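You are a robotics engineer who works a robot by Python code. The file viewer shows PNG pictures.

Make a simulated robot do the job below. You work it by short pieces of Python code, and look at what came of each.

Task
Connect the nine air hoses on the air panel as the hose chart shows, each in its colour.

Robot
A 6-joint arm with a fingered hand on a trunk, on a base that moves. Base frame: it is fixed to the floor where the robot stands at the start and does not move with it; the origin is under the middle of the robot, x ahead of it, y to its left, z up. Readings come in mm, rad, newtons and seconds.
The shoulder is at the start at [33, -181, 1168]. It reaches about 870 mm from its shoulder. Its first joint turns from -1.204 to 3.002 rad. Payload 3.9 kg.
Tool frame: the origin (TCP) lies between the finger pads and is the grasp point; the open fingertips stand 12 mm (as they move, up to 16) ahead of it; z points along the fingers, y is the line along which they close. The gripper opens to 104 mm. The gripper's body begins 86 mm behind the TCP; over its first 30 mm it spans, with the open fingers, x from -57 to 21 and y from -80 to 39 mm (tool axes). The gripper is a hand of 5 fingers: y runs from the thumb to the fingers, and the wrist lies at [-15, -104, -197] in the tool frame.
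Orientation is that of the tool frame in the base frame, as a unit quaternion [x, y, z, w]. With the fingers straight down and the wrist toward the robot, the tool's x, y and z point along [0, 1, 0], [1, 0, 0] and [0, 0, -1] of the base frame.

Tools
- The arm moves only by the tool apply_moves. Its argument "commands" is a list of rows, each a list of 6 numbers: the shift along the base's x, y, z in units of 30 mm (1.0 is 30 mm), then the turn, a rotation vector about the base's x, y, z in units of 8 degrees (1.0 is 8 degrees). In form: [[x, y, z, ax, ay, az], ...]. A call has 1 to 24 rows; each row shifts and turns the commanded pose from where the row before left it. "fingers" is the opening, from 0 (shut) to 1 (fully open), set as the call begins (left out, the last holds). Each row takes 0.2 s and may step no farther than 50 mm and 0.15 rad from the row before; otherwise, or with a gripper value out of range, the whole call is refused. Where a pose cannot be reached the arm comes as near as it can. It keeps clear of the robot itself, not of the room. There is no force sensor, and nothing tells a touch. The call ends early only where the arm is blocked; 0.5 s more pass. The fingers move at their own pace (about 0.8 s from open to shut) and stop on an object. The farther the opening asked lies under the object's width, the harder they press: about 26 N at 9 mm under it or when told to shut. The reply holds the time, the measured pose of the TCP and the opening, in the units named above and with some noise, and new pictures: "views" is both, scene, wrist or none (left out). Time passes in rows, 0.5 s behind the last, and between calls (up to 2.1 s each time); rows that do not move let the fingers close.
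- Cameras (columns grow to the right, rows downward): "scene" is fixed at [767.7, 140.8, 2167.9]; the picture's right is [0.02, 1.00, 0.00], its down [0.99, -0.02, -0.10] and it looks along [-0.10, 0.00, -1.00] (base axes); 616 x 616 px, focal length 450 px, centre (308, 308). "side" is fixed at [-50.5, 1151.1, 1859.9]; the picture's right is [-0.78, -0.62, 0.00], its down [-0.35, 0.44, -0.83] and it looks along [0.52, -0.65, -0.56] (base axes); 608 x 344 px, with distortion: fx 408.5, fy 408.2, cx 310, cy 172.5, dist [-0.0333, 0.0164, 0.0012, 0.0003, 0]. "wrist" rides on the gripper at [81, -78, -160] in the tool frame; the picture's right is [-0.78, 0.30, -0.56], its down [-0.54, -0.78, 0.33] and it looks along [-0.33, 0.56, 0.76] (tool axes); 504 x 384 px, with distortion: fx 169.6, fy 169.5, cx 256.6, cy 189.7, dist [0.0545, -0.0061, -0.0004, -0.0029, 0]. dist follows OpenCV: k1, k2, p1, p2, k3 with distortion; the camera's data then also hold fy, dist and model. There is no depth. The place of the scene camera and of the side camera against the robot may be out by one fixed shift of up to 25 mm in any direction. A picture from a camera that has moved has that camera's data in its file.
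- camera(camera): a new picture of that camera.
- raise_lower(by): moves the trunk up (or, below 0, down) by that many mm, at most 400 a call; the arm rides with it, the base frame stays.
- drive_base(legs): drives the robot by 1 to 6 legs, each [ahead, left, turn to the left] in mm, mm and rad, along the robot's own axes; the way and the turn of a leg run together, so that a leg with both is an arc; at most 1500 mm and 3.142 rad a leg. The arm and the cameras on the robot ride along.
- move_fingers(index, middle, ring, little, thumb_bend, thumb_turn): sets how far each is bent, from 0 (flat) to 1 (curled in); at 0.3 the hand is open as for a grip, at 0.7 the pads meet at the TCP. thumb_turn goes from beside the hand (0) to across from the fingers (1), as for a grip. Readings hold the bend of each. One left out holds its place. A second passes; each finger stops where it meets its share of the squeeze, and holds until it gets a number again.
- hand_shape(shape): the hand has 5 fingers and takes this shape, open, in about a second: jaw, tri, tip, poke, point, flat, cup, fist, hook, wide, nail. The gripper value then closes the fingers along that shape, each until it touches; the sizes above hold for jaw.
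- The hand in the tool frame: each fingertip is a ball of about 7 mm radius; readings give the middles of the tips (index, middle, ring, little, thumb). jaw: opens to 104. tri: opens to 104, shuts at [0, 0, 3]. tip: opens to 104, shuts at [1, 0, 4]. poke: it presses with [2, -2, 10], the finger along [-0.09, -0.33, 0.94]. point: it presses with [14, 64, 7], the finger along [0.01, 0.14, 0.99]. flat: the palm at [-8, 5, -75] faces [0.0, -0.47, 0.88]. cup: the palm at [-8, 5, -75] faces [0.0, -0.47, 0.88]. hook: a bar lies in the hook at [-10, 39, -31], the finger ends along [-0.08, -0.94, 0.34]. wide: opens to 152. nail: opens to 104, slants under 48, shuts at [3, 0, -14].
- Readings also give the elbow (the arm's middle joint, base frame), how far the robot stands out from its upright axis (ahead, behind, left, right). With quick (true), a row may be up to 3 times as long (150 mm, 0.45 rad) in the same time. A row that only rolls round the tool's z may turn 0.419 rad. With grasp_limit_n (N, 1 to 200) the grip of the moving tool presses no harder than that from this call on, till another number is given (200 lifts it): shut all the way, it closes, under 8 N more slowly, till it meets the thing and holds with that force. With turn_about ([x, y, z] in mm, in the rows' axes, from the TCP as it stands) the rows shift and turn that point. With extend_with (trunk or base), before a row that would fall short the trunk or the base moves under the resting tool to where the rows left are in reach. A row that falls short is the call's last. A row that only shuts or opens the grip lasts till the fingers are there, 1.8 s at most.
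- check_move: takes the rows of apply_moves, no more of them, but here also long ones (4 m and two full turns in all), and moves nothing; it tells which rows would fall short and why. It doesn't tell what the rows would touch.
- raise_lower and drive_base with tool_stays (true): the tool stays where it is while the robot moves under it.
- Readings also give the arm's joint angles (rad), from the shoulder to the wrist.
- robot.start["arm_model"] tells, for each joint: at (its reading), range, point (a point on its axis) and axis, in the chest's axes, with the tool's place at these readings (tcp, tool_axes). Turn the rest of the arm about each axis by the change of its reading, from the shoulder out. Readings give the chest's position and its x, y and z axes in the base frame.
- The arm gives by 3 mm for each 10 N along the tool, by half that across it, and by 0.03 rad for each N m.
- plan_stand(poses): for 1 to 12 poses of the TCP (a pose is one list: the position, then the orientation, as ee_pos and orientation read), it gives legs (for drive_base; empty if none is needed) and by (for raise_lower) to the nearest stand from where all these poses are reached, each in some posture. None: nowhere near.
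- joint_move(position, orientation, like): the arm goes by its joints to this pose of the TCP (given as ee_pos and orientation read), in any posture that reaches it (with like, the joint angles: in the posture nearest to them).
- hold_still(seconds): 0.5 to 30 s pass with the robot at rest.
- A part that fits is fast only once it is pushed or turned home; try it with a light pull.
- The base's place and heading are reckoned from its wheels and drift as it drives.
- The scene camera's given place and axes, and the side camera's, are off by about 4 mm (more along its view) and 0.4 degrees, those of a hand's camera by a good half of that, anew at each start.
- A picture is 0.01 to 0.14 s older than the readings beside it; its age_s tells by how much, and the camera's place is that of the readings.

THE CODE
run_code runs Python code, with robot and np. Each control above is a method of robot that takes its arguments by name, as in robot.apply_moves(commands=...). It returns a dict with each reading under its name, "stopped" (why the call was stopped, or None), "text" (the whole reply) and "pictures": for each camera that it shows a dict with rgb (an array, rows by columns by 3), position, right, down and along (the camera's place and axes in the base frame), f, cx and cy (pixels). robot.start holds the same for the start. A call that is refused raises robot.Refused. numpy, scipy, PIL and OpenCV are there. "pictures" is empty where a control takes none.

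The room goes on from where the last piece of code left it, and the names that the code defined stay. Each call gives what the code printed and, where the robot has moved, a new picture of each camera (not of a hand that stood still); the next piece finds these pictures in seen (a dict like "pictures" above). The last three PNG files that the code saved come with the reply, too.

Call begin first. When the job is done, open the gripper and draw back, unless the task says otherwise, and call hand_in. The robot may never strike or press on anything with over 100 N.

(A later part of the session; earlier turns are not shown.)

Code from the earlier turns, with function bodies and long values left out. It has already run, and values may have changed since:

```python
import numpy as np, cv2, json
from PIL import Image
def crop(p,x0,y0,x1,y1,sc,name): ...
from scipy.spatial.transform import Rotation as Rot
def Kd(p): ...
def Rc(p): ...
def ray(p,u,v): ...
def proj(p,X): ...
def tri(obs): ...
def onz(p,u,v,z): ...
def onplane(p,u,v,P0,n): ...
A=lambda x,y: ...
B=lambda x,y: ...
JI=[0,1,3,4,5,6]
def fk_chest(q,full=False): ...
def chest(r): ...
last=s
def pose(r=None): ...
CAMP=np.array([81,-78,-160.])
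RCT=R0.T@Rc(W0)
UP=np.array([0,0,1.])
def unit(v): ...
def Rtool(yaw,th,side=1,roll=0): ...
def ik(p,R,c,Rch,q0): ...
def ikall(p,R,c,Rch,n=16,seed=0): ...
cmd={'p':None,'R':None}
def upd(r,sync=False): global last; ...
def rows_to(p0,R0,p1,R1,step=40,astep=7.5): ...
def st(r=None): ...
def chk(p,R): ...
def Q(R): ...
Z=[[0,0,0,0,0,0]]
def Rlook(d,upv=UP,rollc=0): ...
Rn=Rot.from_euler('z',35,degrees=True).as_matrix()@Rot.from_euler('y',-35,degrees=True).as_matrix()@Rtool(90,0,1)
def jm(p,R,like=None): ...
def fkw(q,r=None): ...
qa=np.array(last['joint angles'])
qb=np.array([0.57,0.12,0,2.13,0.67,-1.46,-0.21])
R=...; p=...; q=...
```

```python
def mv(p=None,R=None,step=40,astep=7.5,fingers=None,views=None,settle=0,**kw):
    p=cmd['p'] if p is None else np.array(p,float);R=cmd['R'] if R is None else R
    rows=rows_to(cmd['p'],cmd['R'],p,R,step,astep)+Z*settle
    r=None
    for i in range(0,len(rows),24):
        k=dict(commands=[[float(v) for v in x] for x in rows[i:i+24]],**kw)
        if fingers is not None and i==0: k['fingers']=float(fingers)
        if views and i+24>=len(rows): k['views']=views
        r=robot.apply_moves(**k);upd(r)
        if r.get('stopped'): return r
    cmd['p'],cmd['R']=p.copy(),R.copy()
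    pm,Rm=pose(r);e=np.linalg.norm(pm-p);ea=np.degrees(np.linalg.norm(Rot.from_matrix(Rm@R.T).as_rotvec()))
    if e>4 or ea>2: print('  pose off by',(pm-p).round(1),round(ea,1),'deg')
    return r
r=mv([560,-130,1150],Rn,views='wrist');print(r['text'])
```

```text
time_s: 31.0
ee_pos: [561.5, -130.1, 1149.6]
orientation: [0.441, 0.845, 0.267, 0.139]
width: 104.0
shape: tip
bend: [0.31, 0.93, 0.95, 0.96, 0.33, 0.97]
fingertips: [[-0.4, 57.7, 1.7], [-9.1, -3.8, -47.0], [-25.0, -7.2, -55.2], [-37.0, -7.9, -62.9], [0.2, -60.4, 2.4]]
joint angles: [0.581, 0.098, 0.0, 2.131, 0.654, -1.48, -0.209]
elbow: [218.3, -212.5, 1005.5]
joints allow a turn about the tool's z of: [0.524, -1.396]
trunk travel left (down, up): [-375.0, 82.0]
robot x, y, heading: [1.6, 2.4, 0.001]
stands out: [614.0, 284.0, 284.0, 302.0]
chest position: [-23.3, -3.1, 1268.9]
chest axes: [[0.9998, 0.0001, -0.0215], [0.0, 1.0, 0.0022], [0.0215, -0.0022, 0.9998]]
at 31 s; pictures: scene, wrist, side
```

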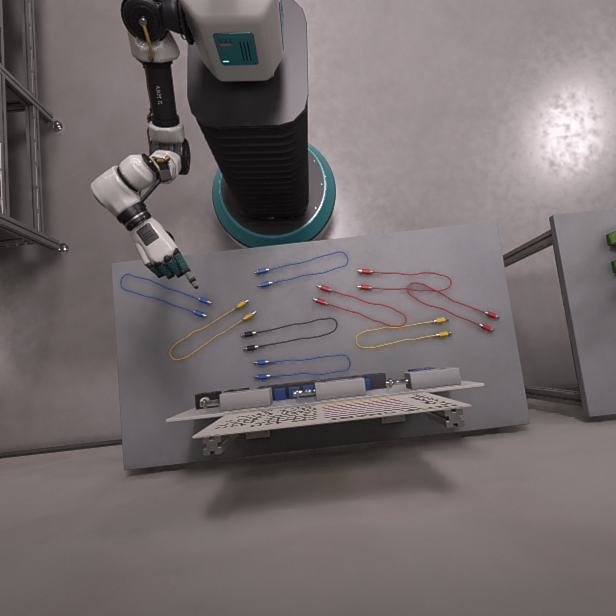

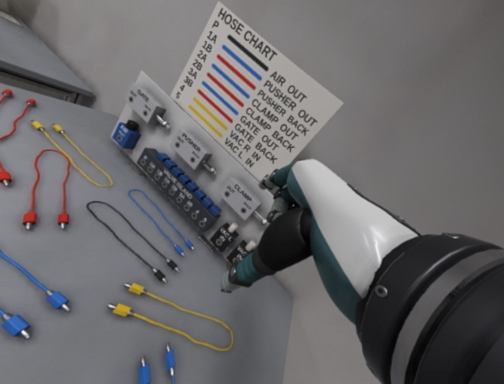

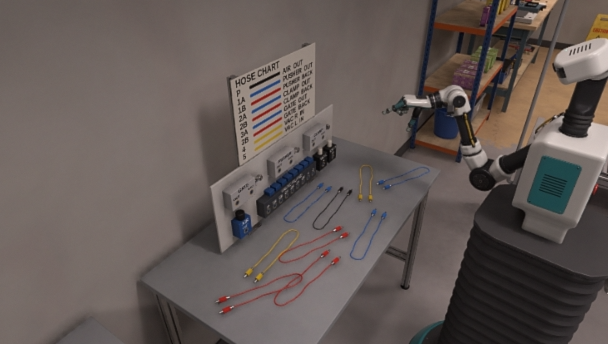

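```python
V={}
def snap(name=None,n=1):
    rs=[robot.camera(camera='wrist') for _ in range(n)]
    p=dict(rs[-1]['pictures']['wrist'])
    if n>1:
        p['rgb']=np.mean([r['pictures']['wrist']['rgb'] for r in rs],0).round().astype(np.uint8)
        for k in ('position','right','down','along'): p[k]=np.mean([r['pictures']['wrist'][k] for r in rs],0)
    p['raw']=[{k:r.get(k) for k in ('ee_pos','orientation','fingertips','width','joint angles','time_s')} for r in rs]
    p['rawcam']=[(r['pictures']['wrist']['position'],Rc(r['pictures']['wrist'])) for r in rs]
    p['cmd']=(cmd['p'].copy(),cmd['R'].copy())
    if name: V[name]=p
    return p
p=snap('a0',4)
for a,b in zip(p['raw'],p['rawcam']): print(a,b[0],np.array2string(b[1][:,2],precision=4))
print(Rn@CAMP)
Rn2=Rot.from_euler('z',15,degrees=True).as_matrix()@Rot.from_euler('y',-35,degrees=True).as_matrix()@Rtool(90,0,1)
print(chk([700,-190,930],Rn2))
```

```text
{'ee_pos': None, 'orientation': None, 'fingertips': None, 'width': None, 'joint angles': None, 'time_s': None} [ 388.1 -150.4 1236.2] [ 0.9229  0.2361 -0.3041]
{'ee_pos': None, 'orientation': None, 'fingertips': None, 'width': None, 'joint angles': None, 'time_s': None} [ 388.1 -150.4 1236.2] [ 0.9229  0.2361 -0.3041]
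{'ee_pos': None, 'orientation': None, 'fingertips': None, 'width': None, 'joint angles': None, 'time_s': None} [ 388.1 -150.4 1236.2] [ 0.9229  0.2361 -0.3041]
{'ee_pos': None, 'orientation': None, 'fingertips': None, 'width': None, 'joint angles': None, 'time_s': None} [ 388.1 -150.4 1236.2] [ 0.9229  0.2361 -0.3041]
[-173.97  -22.94   86.33]
every row is in reach
fingertips at the last pose, as now bent (base frame): [[746.0, -177.0, 962.0], [672.0, -206.0, 966.0], [669.0, -224.0, 971.0], [668.0, -236.0, 976.0], [652.0, -202.0, 894.0]]
at 31 s; pictures: scene, wrist, side
```

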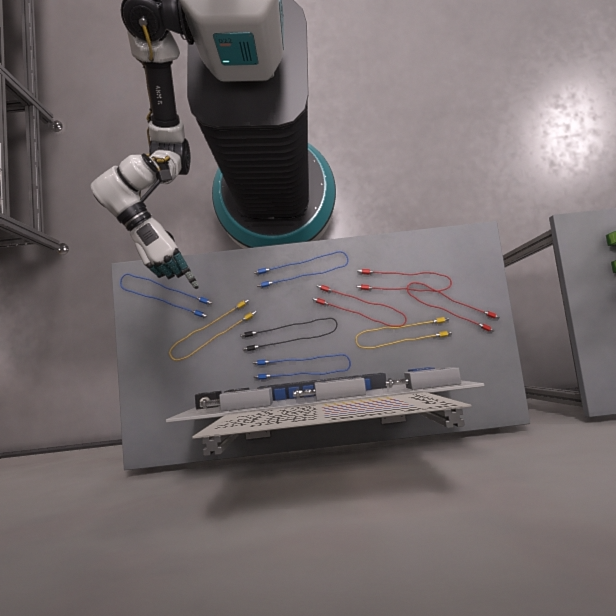

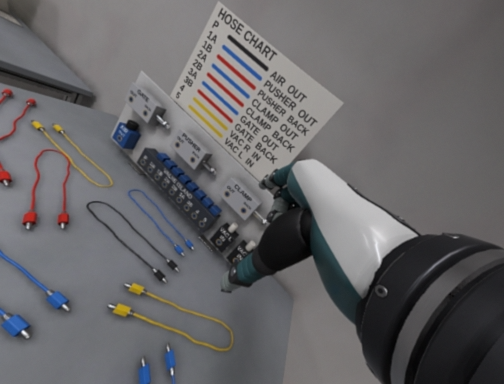

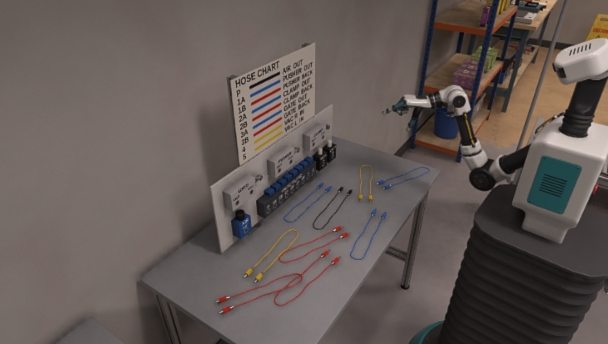

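```python
for i in range(6):
    r=upd(robot.apply_moves(commands=Z,views='wrist'));w=r['pictures']['wrist']
    p_,R_=pose(r)
    print(r['time_s'],r['ee_pos'],r['orientation'],w['position'],np.array2string(w['along'],precision=4),(w['position']-Rc(w)@RCT.T@CAMP), r['joint angles'], w['age_s'])
a=robot.camera(camera='wrist')['pictures']['wrist']['rgb'].astype(float);b=robot.camera(camera='wrist')['pictures']['wrist']['rgb'].astype(float);print(np.abs(a-b).mean(),(a-b).std())
```

```text
31.8 [561.8, -130.4, 1149.9] [0.441, 0.845, 0.267, 0.139] [ 388.4 -150.7 1236.5] [ 0.9228  0.2362 -0.3041] [ 562.28 -127.96 1149.99] [0.581, 0.099, 0.0, 2.131, 0.656, -1.48, -0.209] 0.072
32.3 [561.8, -130.5, 1149.9] [0.441, 0.845, 0.267, 0.139] [ 388.4 -150.9 1236.6] [ 0.9228  0.2362 -0.3043] [ 562.28 -128.16 1150.06] [0.583, 0.099, 0.0, 2.131, 0.656, -1.48, -0.209] 0.071
32.6 [562.3, -129.6, 1149.8] [0.441, 0.845, 0.267, 0.139] [ 388.  -152.2 1236.6] [ 0.923   0.2354 -0.3045] [ 561.91 -129.65 1150.04] [0.583, 0.101, 0.0, 2.131, 0.658, -1.48, -0.208] 0.07
32.9 [562.3, -129.6, 1149.9] [0.441, 0.845, 0.267, 0.139] [ 388.  -152.2 1236.6] [ 0.923   0.2353 -0.3045] [ 561.91 -129.67 1150.05] [0.583, 0.101, 0.0, 2.131, 0.658, -1.48, -0.208] 0.069
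33.2 [562.3, -129.6, 1149.9] [0.441, 0.845, 0.267, 0.139] [ 388.  -152.2 1236.6] [ 0.923   0.2353 -0.3045] [ 561.91 -129.67 1150.05] [0.583, 0.101, 0.0, 2.131, 0.658, -1.48, -0.208] 0.068
33.5 [562.3, -129.6, 1149.8] [0.441, 0.845, 0.267, 0.139] [ 388.  -152.2 1236.6] [ 0.923   0.2353 -0.3045] [ 561.91 -129.67 1150.05] [0.583, 0.101, 0.0, 2.131, 0.658, -1.48, -0.208] 0.068
3.50697372409612 1.541790939954704
at 34 s; pictures: scene, wrist, side
```

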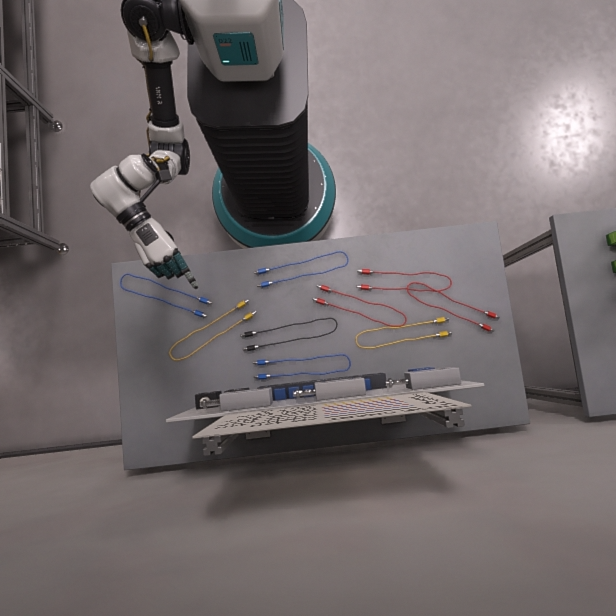

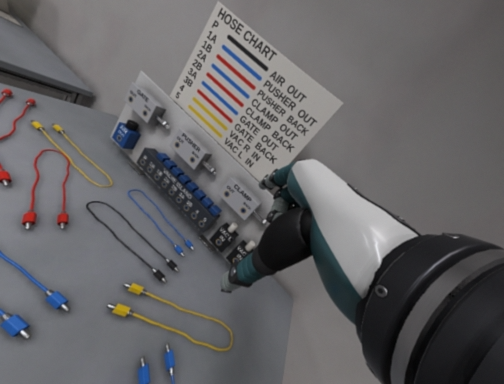

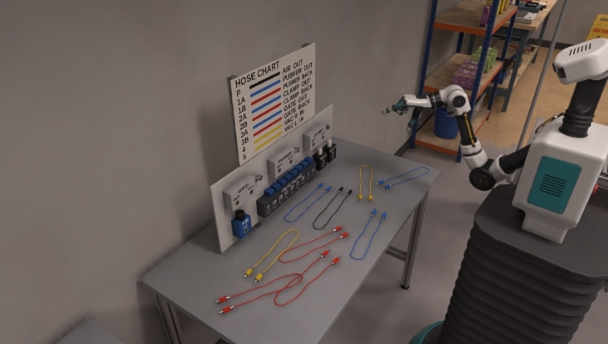

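```python
def snap(name=None,n=2):
    rs=[robot.camera(camera='wrist') for _ in range(n)]
    p=dict(rs[-1]['pictures']['wrist'])
    p['rgb']=np.mean([r['pictures']['wrist']['rgb'] for r in rs],0).round().astype(np.uint8)
    p['rd']={k:last.get(k) for k in ('ee_pos','orientation','fingertips','width','joint angles','time_s','robot x, y, heading','chest position','chest axes')}
    p['cmd']=(cmd['p'].copy(),cmd['R'].copy())
    if name: V[name]=p
    return p
def projf(p,X):
    K,d=Kd(p);c=(np.asarray(X,float)-p['position'])@Rc(p)
    z=np.maximum(c[...,2],1e-3);x=c[...,0]/z;y=c[...,1]/z;r2=x*x+y*y
    bad=(r2>4.5)|(c[...,2]<1)
    r2=np.minimum(r2,4.5)
    k=1+d[0]*r2+d[1]*r2*r2+d[4]*r2**3
    xd=x*k+2*d[2]*x*y+d[3]*(r2+2*x*x);yd=y*k+d[2]*(r2+2*y*y)+2*d[3]*x*y
    uv=np.stack([K[0,0]*xd+K[0,2],K[1,1]*yd+K[1,2]],-1);uv[bad]=-100
    return uv
def ortho(p,O,ex,ey,w,h,sc):
    """O: top-left corner, ex, ey picture axes; w,h mm; sc px/mm"""
    gx,gy=np.meshgrid(np.arange(int(w*sc))/sc,np.arange(int(h*sc))/sc)
    X=np.array(O,float)+gx[...,None]*ex+gy[...,None]*ey
    uv=projf(p,X).astype(np.float32)
    return cv2.remap(p['rgb'],uv[...,0],uv[...,1],cv2.INTER_CUBIC)
def save(im,name,g=1.0):
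    im=np.clip(im.astype(float)*g,0,255).astype(np.uint8);Image.fromarray(im).save(name)
def Rnat(yaw,pitch): return Rot.from_euler('z',yaw,degrees=True).as_matrix()@Rot.from_euler('y',-pitch,degrees=True).as_matrix()@Rtool(90,0,1)
snap('a0')
mv([700,-200,940],Rnat(15,35),settle=2);snap('a1');st()
for tgt,R in (([720,-80,960],Rnat(20,40)),([690,40,960],Rnat(30,40)),([740,-160,1000],Rnat(10,45))):
    print(chk(tgt,R).split('\n')[0])
```

```text
t 35.7 pos [700.9, -199.0, 939.7] w 104.0 q [0.548, 0.059, 0.0, 1.368, 0.468, -0.693, -0.415] base [1.6, 2.4, 0.001] trunk [-375.0, 82.0]
every row is in reach
would fall short: row 1 (row 1: the arm would meet the robot's body; short by 69.0 mm and 0.07 rad; another posture of the arm reaches the last pose; with extend_with the robot looks for a place from which the rows are in reach)
every row is in reach
at 36 s; pictures: scene, wrist, side
```

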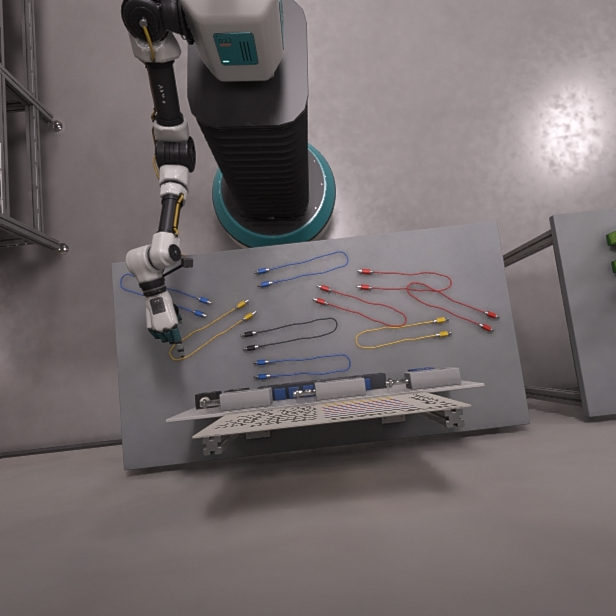

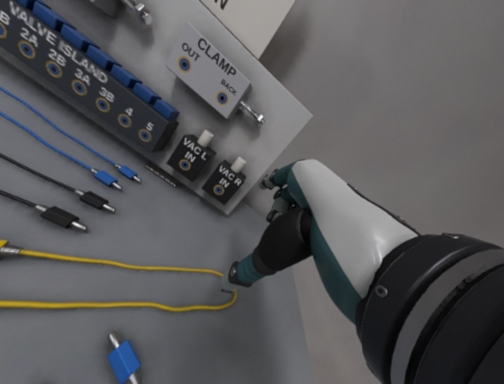

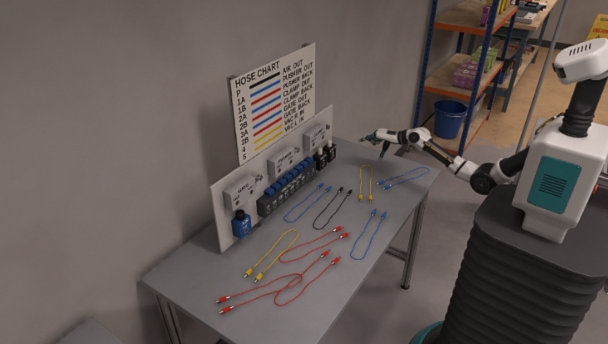

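```python
mv([760,-90,950],Rnat(15,35),settle=2);snap('a2');st()
mv([690,-60,900],Rnat(10,20),settle=2);snap('a3');st()
aP=unit([0.996,0.092,0]);lP=np.cross(UP,aP)
im=ortho(V['a2'],np.array([845,140,1100])+lP*250,-lP,-UP,600,310,2.5);save(im,'a.png',1.4)
im=ortho(V['a3'],np.array([900,100,812]),np.array([0,-1,0]),np.array([-1,0,0]),350,400,3.5);save(im,'b.png',1.4)
crop(V['a3'],0,0,300,384,3.5,'c.png')
```

```text
t 37.2 pos [759.1, -89.2, 950.5] w 104.0 q [0.764, -0.168, 0.0, 1.004, 0.202, -0.522, -0.34] base [1.6, 2.4, 0.001] trunk [-375.0, 82.0]
  pose off by [14.8 -6.3  9.5] 3.5 deg
t 38.2 pos [704.8, -66.3, 909.5] w 104.0 q [0.646, -0.269, 0.0, 1.129, -0.124, -0.717, -0.11] base [1.6, 2.4, 0.001] trunk [-375.0, 82.0]
at 38 s; pictures: scene, wrist, side, a.png, b.png, c.png
```

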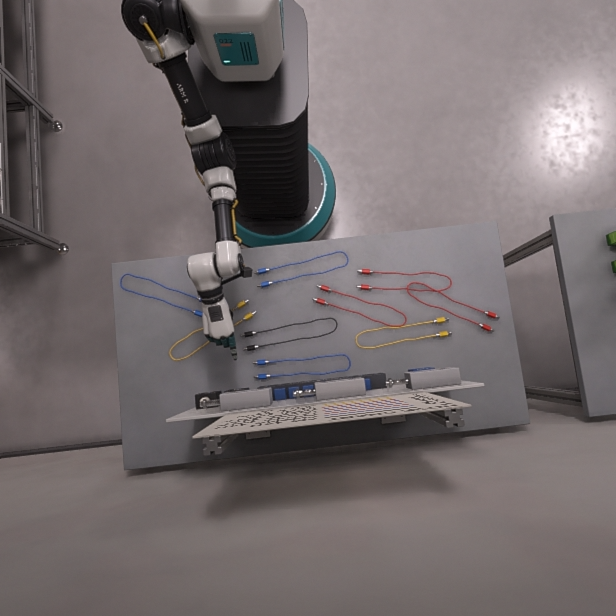

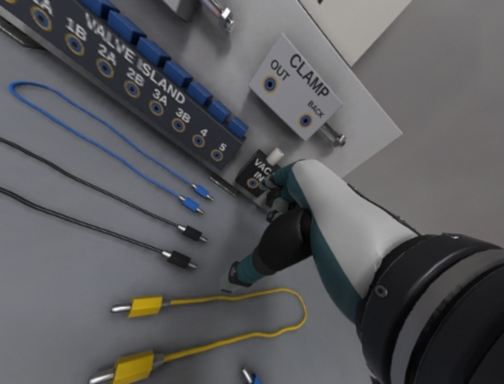

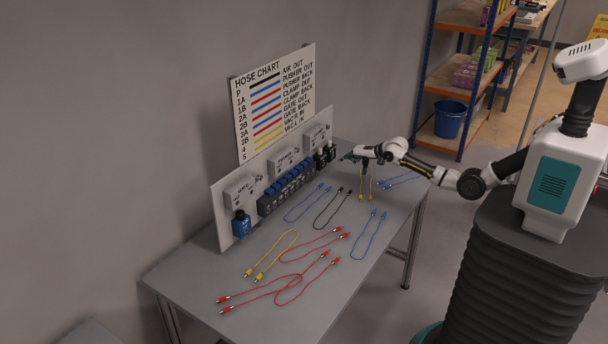

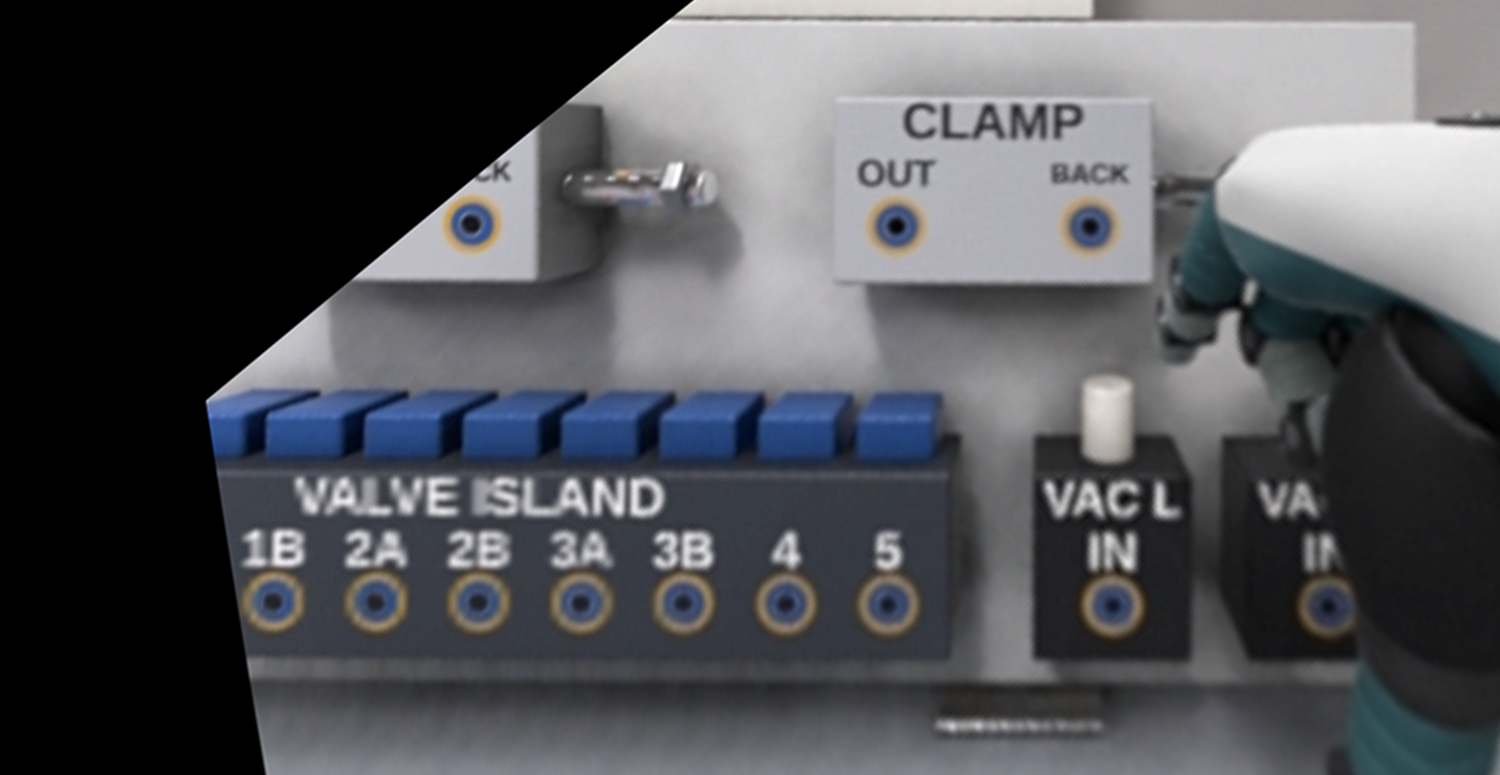

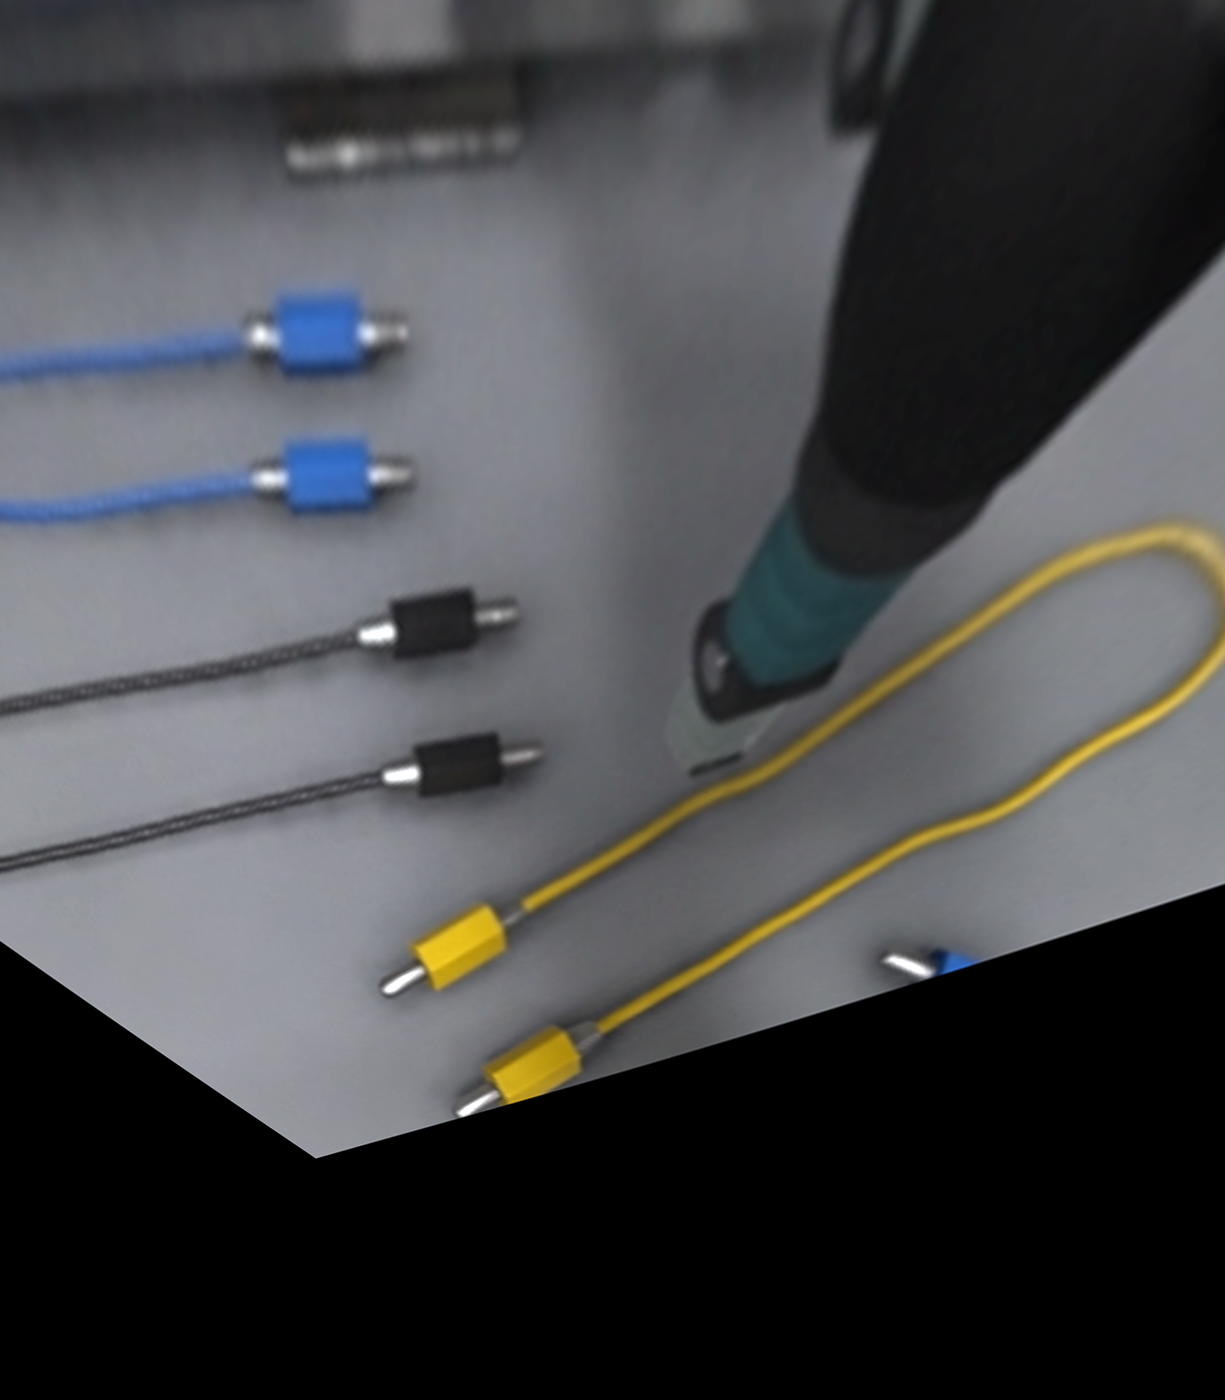

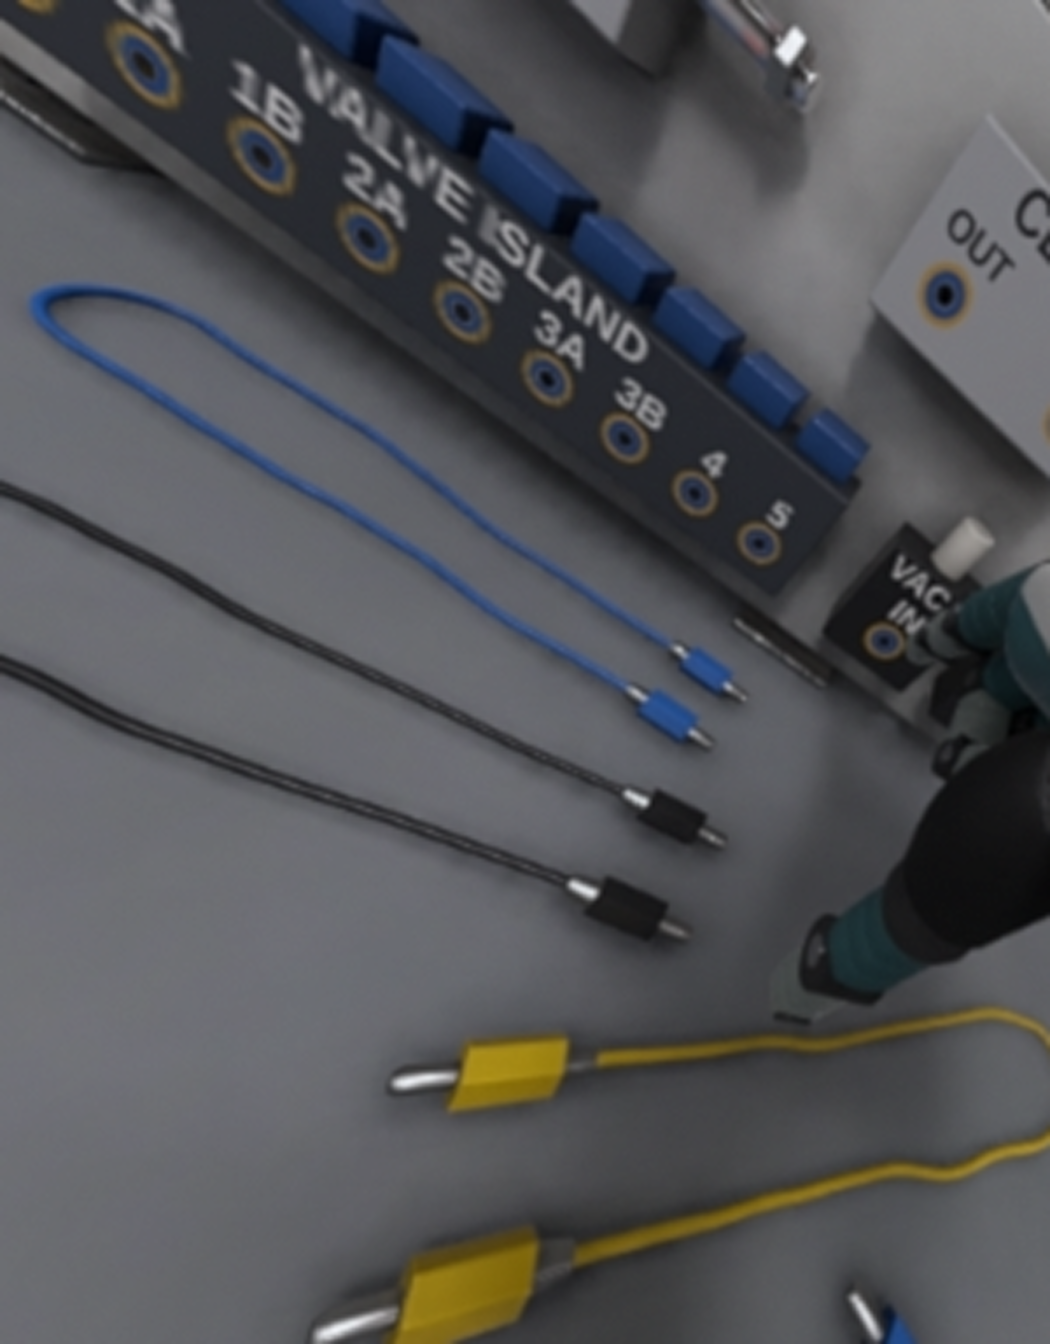

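```python
print(last['text']);print(last.keys())
ims=[]
for v,(x0,y0) in (('a3',(80,280)),('a3',(80,324)),('a1',(80,324))):
    ims.append(cv2.resize(V[v]['rgb'][y0:y0+60,x0:x0+100],None,fx=8,fy=8,interpolation=cv2.INTER_CUBIC))
save(np.vstack(ims),'a.png',1.5)
```

```text
time_s: 38.2
ee_pos: [704.8, -66.3, 909.5]
orientation: [0.624, 0.755, 0.157, 0.128]
width: 104.0
shape: tip
bend: [0.31, 0.93, 0.95, 0.96, 0.33, 0.97]
fingertips: [[-0.4, 57.7, 1.7], [-9.1, -3.8, -47.0], [-25.0, -7.2, -55.2], [-37.0, -7.9, -62.9], [0.2, -60.4, 2.4]]
joint angles: [0.646, -0.269, 0.0, 1.129, -0.124, -0.717, -0.11]
elbow: [226.5, -92.2, 1031.1]
out of reach, approached as far as the arm can: row 3 (row 3: the arm would meet the robot's body; short by 19.0 mm and 0.052 rad)
joints allow a turn about the tool's z of: [0.0, -1.222]
trunk travel left (down, up): [-375.0, 82.0]
robot x, y, heading: [1.6, 2.4, 0.001]
stands out: [768.0, 284.0, 284.0, 284.0]
chest position: [-22.8, -2.6, 1269.1]
chest axes: [[0.9998, 0.0, -0.0221], [0.0, 1.0, 0.0013], [0.0221, -0.0013, 0.9998]]
dict_keys(['stopped', 'text', 'time_s', 'ee_pos', 'orientation', 'width', 'shape', 'bend', 'fingertips', 'joint angles', 'elbow', 'out of reach, approached as far as the arm can', "joints allow a turn about the tool's z of", 'trunk travel left (down, up)', 'robot x, y, heading', 'stands out', 'chest position', 'chest axes', 'pictures'])
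at 38 s; pictures: a.png
```

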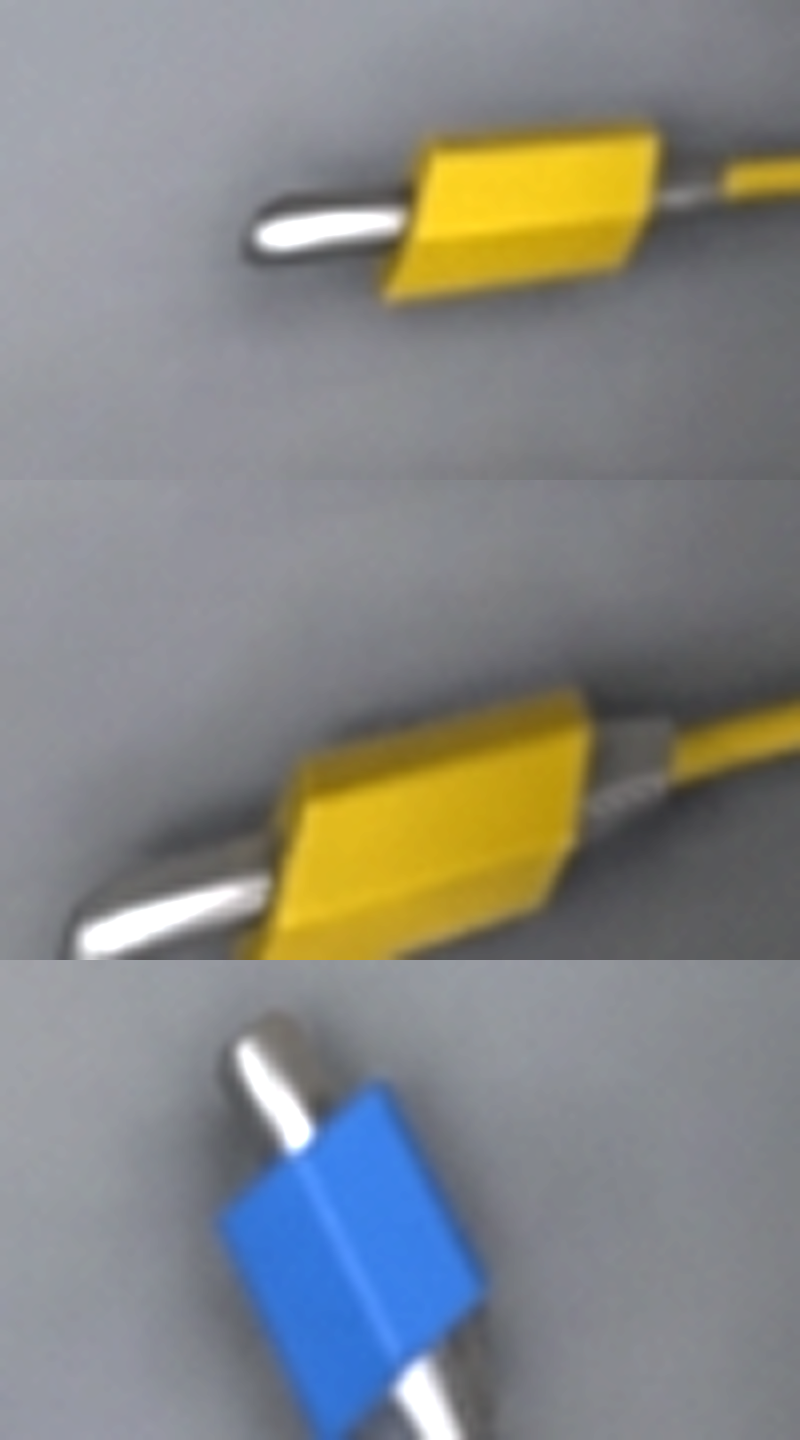

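```python
OOR='out of reach, approached as far as the arm can'
def upd(r,sync=False):
    global last
    last=r
    if r.get('stopped'): print('STOPPED:',r['stopped']); sync=True
    if r.get(OOR): print('SHORT:',r[OOR]); sync=True
    if sync or cmd['p'] is None: cmd['p'],cmd['R']=pose(r)
    return r
def bad(r): return bool(r.get('stopped') or r.get(OOR))
def mv(p=None,R=None,step=40,astep=7.5,fingers=None,views=None,settle=0,quiet=False,**kw):
    p=cmd['p'] if p is None else np.array(p,float);R=cmd['R'] if R is None else R
    rows=rows_to(cmd['p'],cmd['R'],p,R,step,astep)+Z*settle
    for i in range(0,len(rows),24):
        k=dict(commands=[[float(v) for v in x] for x in rows[i:i+24]],**kw)
        if fingers is not None and i==0: k['fingers']=float(fingers)
        if views and i+24>=len(rows): k['views']=views
        r=robot.apply_moves(**k);upd(r)
        if bad(r): return r
    cmd['p'],cmd['R']=p.copy(),R.copy()
    pm,Rm=pose(r);e=np.linalg.norm(pm-p);ea=np.degrees(np.linalg.norm(Rot.from_matrix(Rm@R.T).as_rotvec()))
    if (e>3 or ea>1.5) and not quiet: print('  pose off by',(pm-p).round(1),round(ea,1),'deg')
    return r
upd(last,True)
r=mv([640,-200,1000],Rnat(10,35),settle=2);st()
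SC={'0':robot.camera(camera='scene')['pictures']['scene']}
r=upd(robot.drive_base(legs=[[0,300,0.092]]),True);print(r['text'])
```

```text
SHORT: row 3 (row 3: the arm would meet the robot's body; short by 19.0 mm and 0.052 rad)
t 40.3 pos [637.6, -200.0, 999.7] w 104.0 q [0.41, 0.023, 0.0, 1.763, 0.234, -0.916, -0.182] base [1.6, 2.4, 0.001] trunk [-375.0, 82.0]
time_s: 42.5
ee_pos: [641.9, 148.9, 998.8]
orientation: [0.579, 0.759, 0.238, 0.178]
width: 104.0
shape: tip
bend: [0.31, 0.93, 0.95, 0.96, 0.33, 0.97]
fingertips: [[-0.4, 57.7, 1.7], [-9.1, -3.8, -47.0], [-25.0, -7.2, -55.2], [-37.0, -7.9, -62.9], [0.2, -60.4, 2.4]]
joint angles: [0.408, 0.026, 0.0, 1.763, 0.237, -0.915, -0.18]
elbow: [171.6, 120.4, 974.4]
trunk travel left (down, up): [-372.0, 85.0]
robot x, y, heading: [-11.4, 296.2, 0.093]
stands out: [698.0, 284.0, 284.0, 297.0]
chest position: [-34.1, 288.7, 1268.6]
chest axes: [[0.9958, 0.0889, -0.0215], [-0.0888, 0.996, 0.0039], [0.0217, -0.002, 0.9998]]
at 43 s; pictures: scene, wrist, side
```

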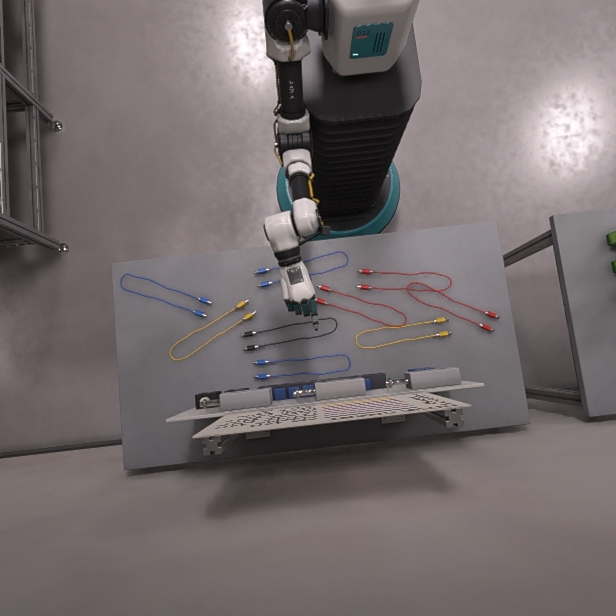

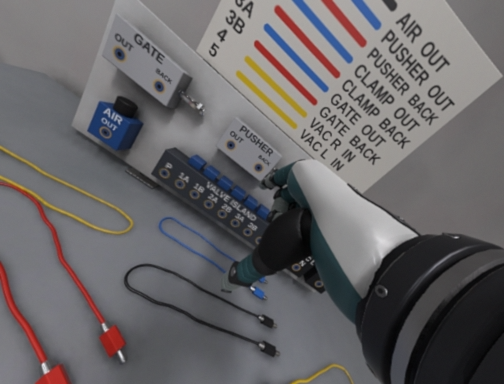

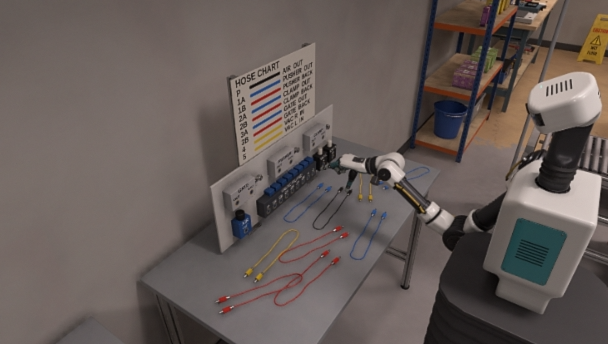

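```python
snap('b0');SC['1']=robot.camera(camera='scene')['pictures']['scene']
L=[('b1',[720,230,960],Rnat(15,35)),('b2',[740,220,1040],Rnat(25,45)),('b3',[740,60,940],Rnat(5,35)),('b4',[740,-40,980],Rnat(5,30)),('b5',[720,120,900],Rnat(10,35))]
for n,p,R in L:
    t=chk(p,R).split('\n')[0]
    if 'every row' not in t: print(n,t);continue
    mv(p,R,settle=2);snap(n);st()
ims=[ortho(V[n],np.array([845,140,1100])+lP*420,-lP,-UP,800,300,1.4) for n in ['b1','b2','b3'] if n in V]
save(np.vstack(ims),'a.png',1.4)
```

```text
pose off by [-1.1  3.9 -0.7] 0.2 deg
t 43.7 pos [718.9, 233.9, 959.3] w 104.0 q [0.614, -0.154, 0.0, 1.269, 0.066, -0.623, -0.208] base [-11.4, 296.4, 0.093] trunk [-372.0, 85.0]
t 44.9 pos [740.9, 222.7, 1040.7] w 104.0 q [0.696, -0.024, 0.0, 1.354, 0.524, -0.684, -0.49] base [-11.4, 296.4, 0.093] trunk [-372.0, 85.0]
  pose off by [1.5 2.7 0.4] 0.2 deg
t 46.6 pos [741.5, 62.7, 940.4] w 104.0 q [0.634, 0.14, 0.0, 1.155, 0.218, -0.51, -0.108] base [-11.4, 296.4, 0.093] trunk [-372.0, 85.0]
  pose off by [2.2 5.1 2.6] 0.3 deg
t 48.7 pos [742.2, -34.9, 982.6] w 104.0 q [0.735, 0.347, 0.0, 1.14, 0.469, -0.716, -0.213] base [-11.4, 296.4, 0.093] trunk [-372.0, 85.0]
  pose off by [-0.1  4.2  0.1] 0.2 deg
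t 50.4 pos [719.9, 124.2, 900.1] w 104.0 q [0.555, 0.047, 0.0, 1.189, 0.253, -0.473, -0.225] base [-11.4, 296.4, 0.093] trunk [-372.0, 85.0]
at 50 s; pictures: scene, wrist, side, a.png
```

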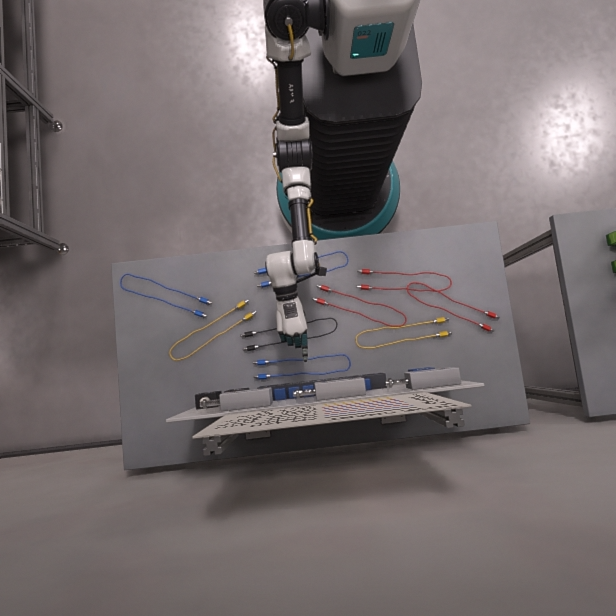

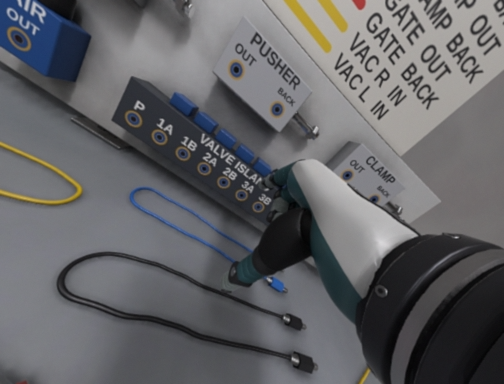

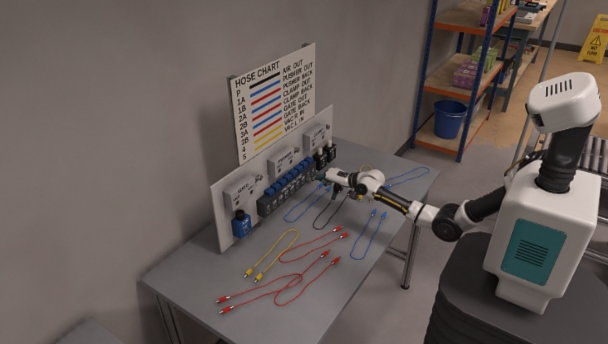

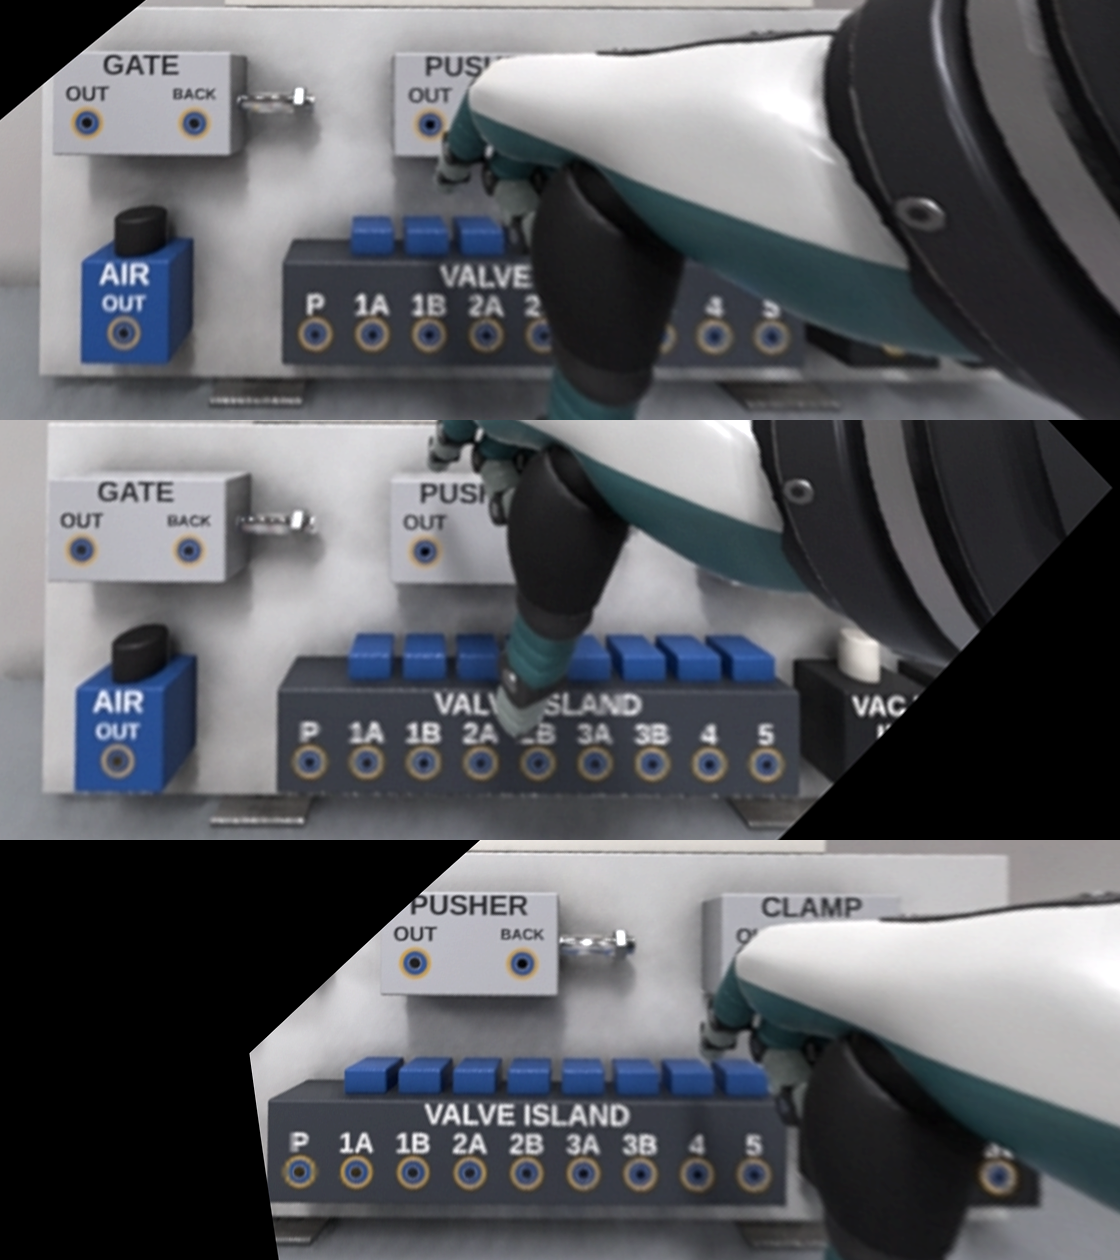

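```python
names_m=['P','1A','1B','2A','2B','3A','3B','4','5']
def PP(l,z,a=0): return np.array([845,140,0])+lP*l+aP*a+UP*z
g={}
for i,n in enumerate(names_m): g[n]=(420-315/1.4-40.6*i,1100-334/1.4)
g.update({'AIR':(420-123/1.4,862),'GO':(420-87/1.4,1012),'GB':(420-194/1.4,1012),'PO':(420-430/1.4,1012),'PB':(420-537/1.4,1012),'CO':(250-897/2.5,1010),'CB':(250-1090/2.5,1010),'VL':(250-1113/2.5,858),'VR':(250-1328/2.5,858)})
PORT={k:PP(l,z,-12) for k,(l,z) in g.items()}
SCP=3.0
def ringT(sc=SCP,blur=1.3):
    n=int(14*sc);gx,gy=np.meshgrid(np.arange(-n,n+1)/sc,np.arange(-n,n+1)/sc);r=np.hypot(gx,gy)
    T=np.zeros_like(r);T[(r>7.8)&(r<11.5)]=1;T[(r>3.5)&(r<=7.8)]=-1
    T=cv2.GaussianBlur(T,(0,0),blur*sc);M=(r<12.5)
    T=(T-T[M].mean())*M
    return T.astype(np.float32),M.astype(np.float32)
TT,TM=ringT()
def findport(p,X,a=None,rad=18,show=False):
    a=aP if a is None else a;l=np.cross(UP,a);w=rad+14
    O=X+l*w+UP*w
    uv=projf(p,X[None])[0]
    if not(5<uv[0]<499 and 5<uv[1]<379): return None
    im=ortho(p,O,-l,-UP,2*w,2*w,SCP).astype(np.float32)
    ch=(im[...,0]-im[...,2])/(im.sum(2)/3+25)
    m=cv2.matchTemplate(ch,TT,cv2.TM_CCOEFF_NORMED,mask=TM);m=np.nan_to_num(m,nan=0,posinf=0,neginf=0)
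    j,i=np.unravel_index(m.argmax(),m.shape)
    if not(0<i<m.shape[1]-1 and 0<j<m.shape[0]-1): return None
    dx=0.5*(m[j,i-1]-m[j,i+1])/(m[j,i-1]-2*m[j,i]+m[j,i+1]);dy=0.5*(m[j-1,i]-m[j+1,i])/(m[j-1,i]-2*m[j,i]+m[j+1,i])
    n=TT.shape[0]//2
    Xf=O-l*(i+dx+n)/SCP-UP*(j+dy+n)/SCP
    return projf(p,Xf[None])[0],float(m[j,i]),Xf
OBS={}
for v in V:
    o={}
    for k,X in PORT.items():
        f=findport(V[v],X)
        if f and f[1]>0.72: o[k]=f[0]
    OBS[v]=o;print(v,list(o))
for k in PORT:
    for grp in 'ab':
        ob=[(V[v],*OBS[v][k]) for v in OBS if k in OBS[v] and v[0]==grp]
        if len(ob)>1: print(k,grp,*tri(ob))
```

```text
a0 ['CO', 'VL']
a1 ['2A', '2B', '4', 'CO', 'CB', 'VL', 'VR']
a2 ['1B', '2A', '2B', '3A', 'PB', 'CO', 'CB', 'VL', 'VR']
a3 ['1A', '1B', '2A', '2B', '3A', '3B', 'CO', 'CB', 'VL']
b0 ['P', '1A', '1B', '2A', '2B', '3A', '3B', 'GO', 'GB', 'PO', 'PB', 'VL']
b1 ['P', '1A', '1B', '2A', '2B', '4', '5', 'GO', 'GB', 'PO']
b2 ['P', '1A', '1B', '2A', '2B', '3A', '3B', '4', '5', 'GO', 'GB', 'PO']
b3 ['P', '1A', '1B', '2A', '2B', '3A', '3B', '4', '5', 'PO', 'PB', 'VR']
b4 ['1B', '2A', '2B', '3A', '3B', 'PB', 'CO', 'VL']
b5 ['P', '1A', '1B', '2A', '2B', '3A', '3B', 'PO', 'PB', 'CO', 'CB']
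P b [806.83 329.78 875.14] [0.6, 0.3, 0.9, 1.0, 0.2]
1A b [810.18 292.3  874.95] [0.6, 0.2, 0.8, 0.9, 0.2]
1B a [811.29 252.1  875.55] [0.7, 0.7]
1B b [813.03 254.6  875.29] [0.6, 0.3, 0.8, 0.8, 1.1, 0.2]
2A a [816.95 217.04 873.87] [0.2, 0.6, 0.8]
2A b [816.55 217.44 875.07] [0.6, 0.1, 1.0, 0.7, 1.1, 0.2]
2B a [820.4  179.42 873.67] [0.1, 0.7, 0.8]
2B b [819.66 179.93 875.05] [0.4, 0.3, 0.9, 0.5, 1.1, 0.4]
3A a [822.91 141.16 874.16] [0.7, 0.7]
3A b [823.06 142.53 874.78] [0.7, 0.8, 0.4, 1.0, 0.6]
3B b [826.94 105.41 874.31] [0.2, 1.0, 0.6, 0.8, 0.5]
4 b [827.19  69.04 876.11] [0.2, 0.3, 0.4]
5 b [830.22  32.38 876.18] [0.3, 0.4, 0.4]
GO b [ 790.6   478.25 1015.1 ] [0.3, 0.2, 0.4]
GB b [ 797.09  408.02 1014.73] [0.3, 0.3, 0.4]
PO b [ 814.79  253.89 1013.23] [0.3, 0.5, 0.5, 0.4, 0.1]
PB b [ 822.13  183.3  1013.04] [0.5, 0.4, 1.0, 0.4]
CO a [ 833.66   25.3  1012.22] [0.7, 0.3, 0.3, 0.9]
CO b [ 836.88   27.02 1012.21] [0.7, 0.7]
CB a [ 842.19  -45.35 1011.9 ] [0.0, 0.6, 0.6]
VL a [841.69 -54.55 871.81] [2.7, 0.9, 0.6, 1.5]
VL b [842.96 -52.81 872.25] [0.8, 0.8]
VR a [ 847.46 -133.61  872.22] [0.2, 0.2]
at 50 s; pictures: none, as the robot has not moved
```

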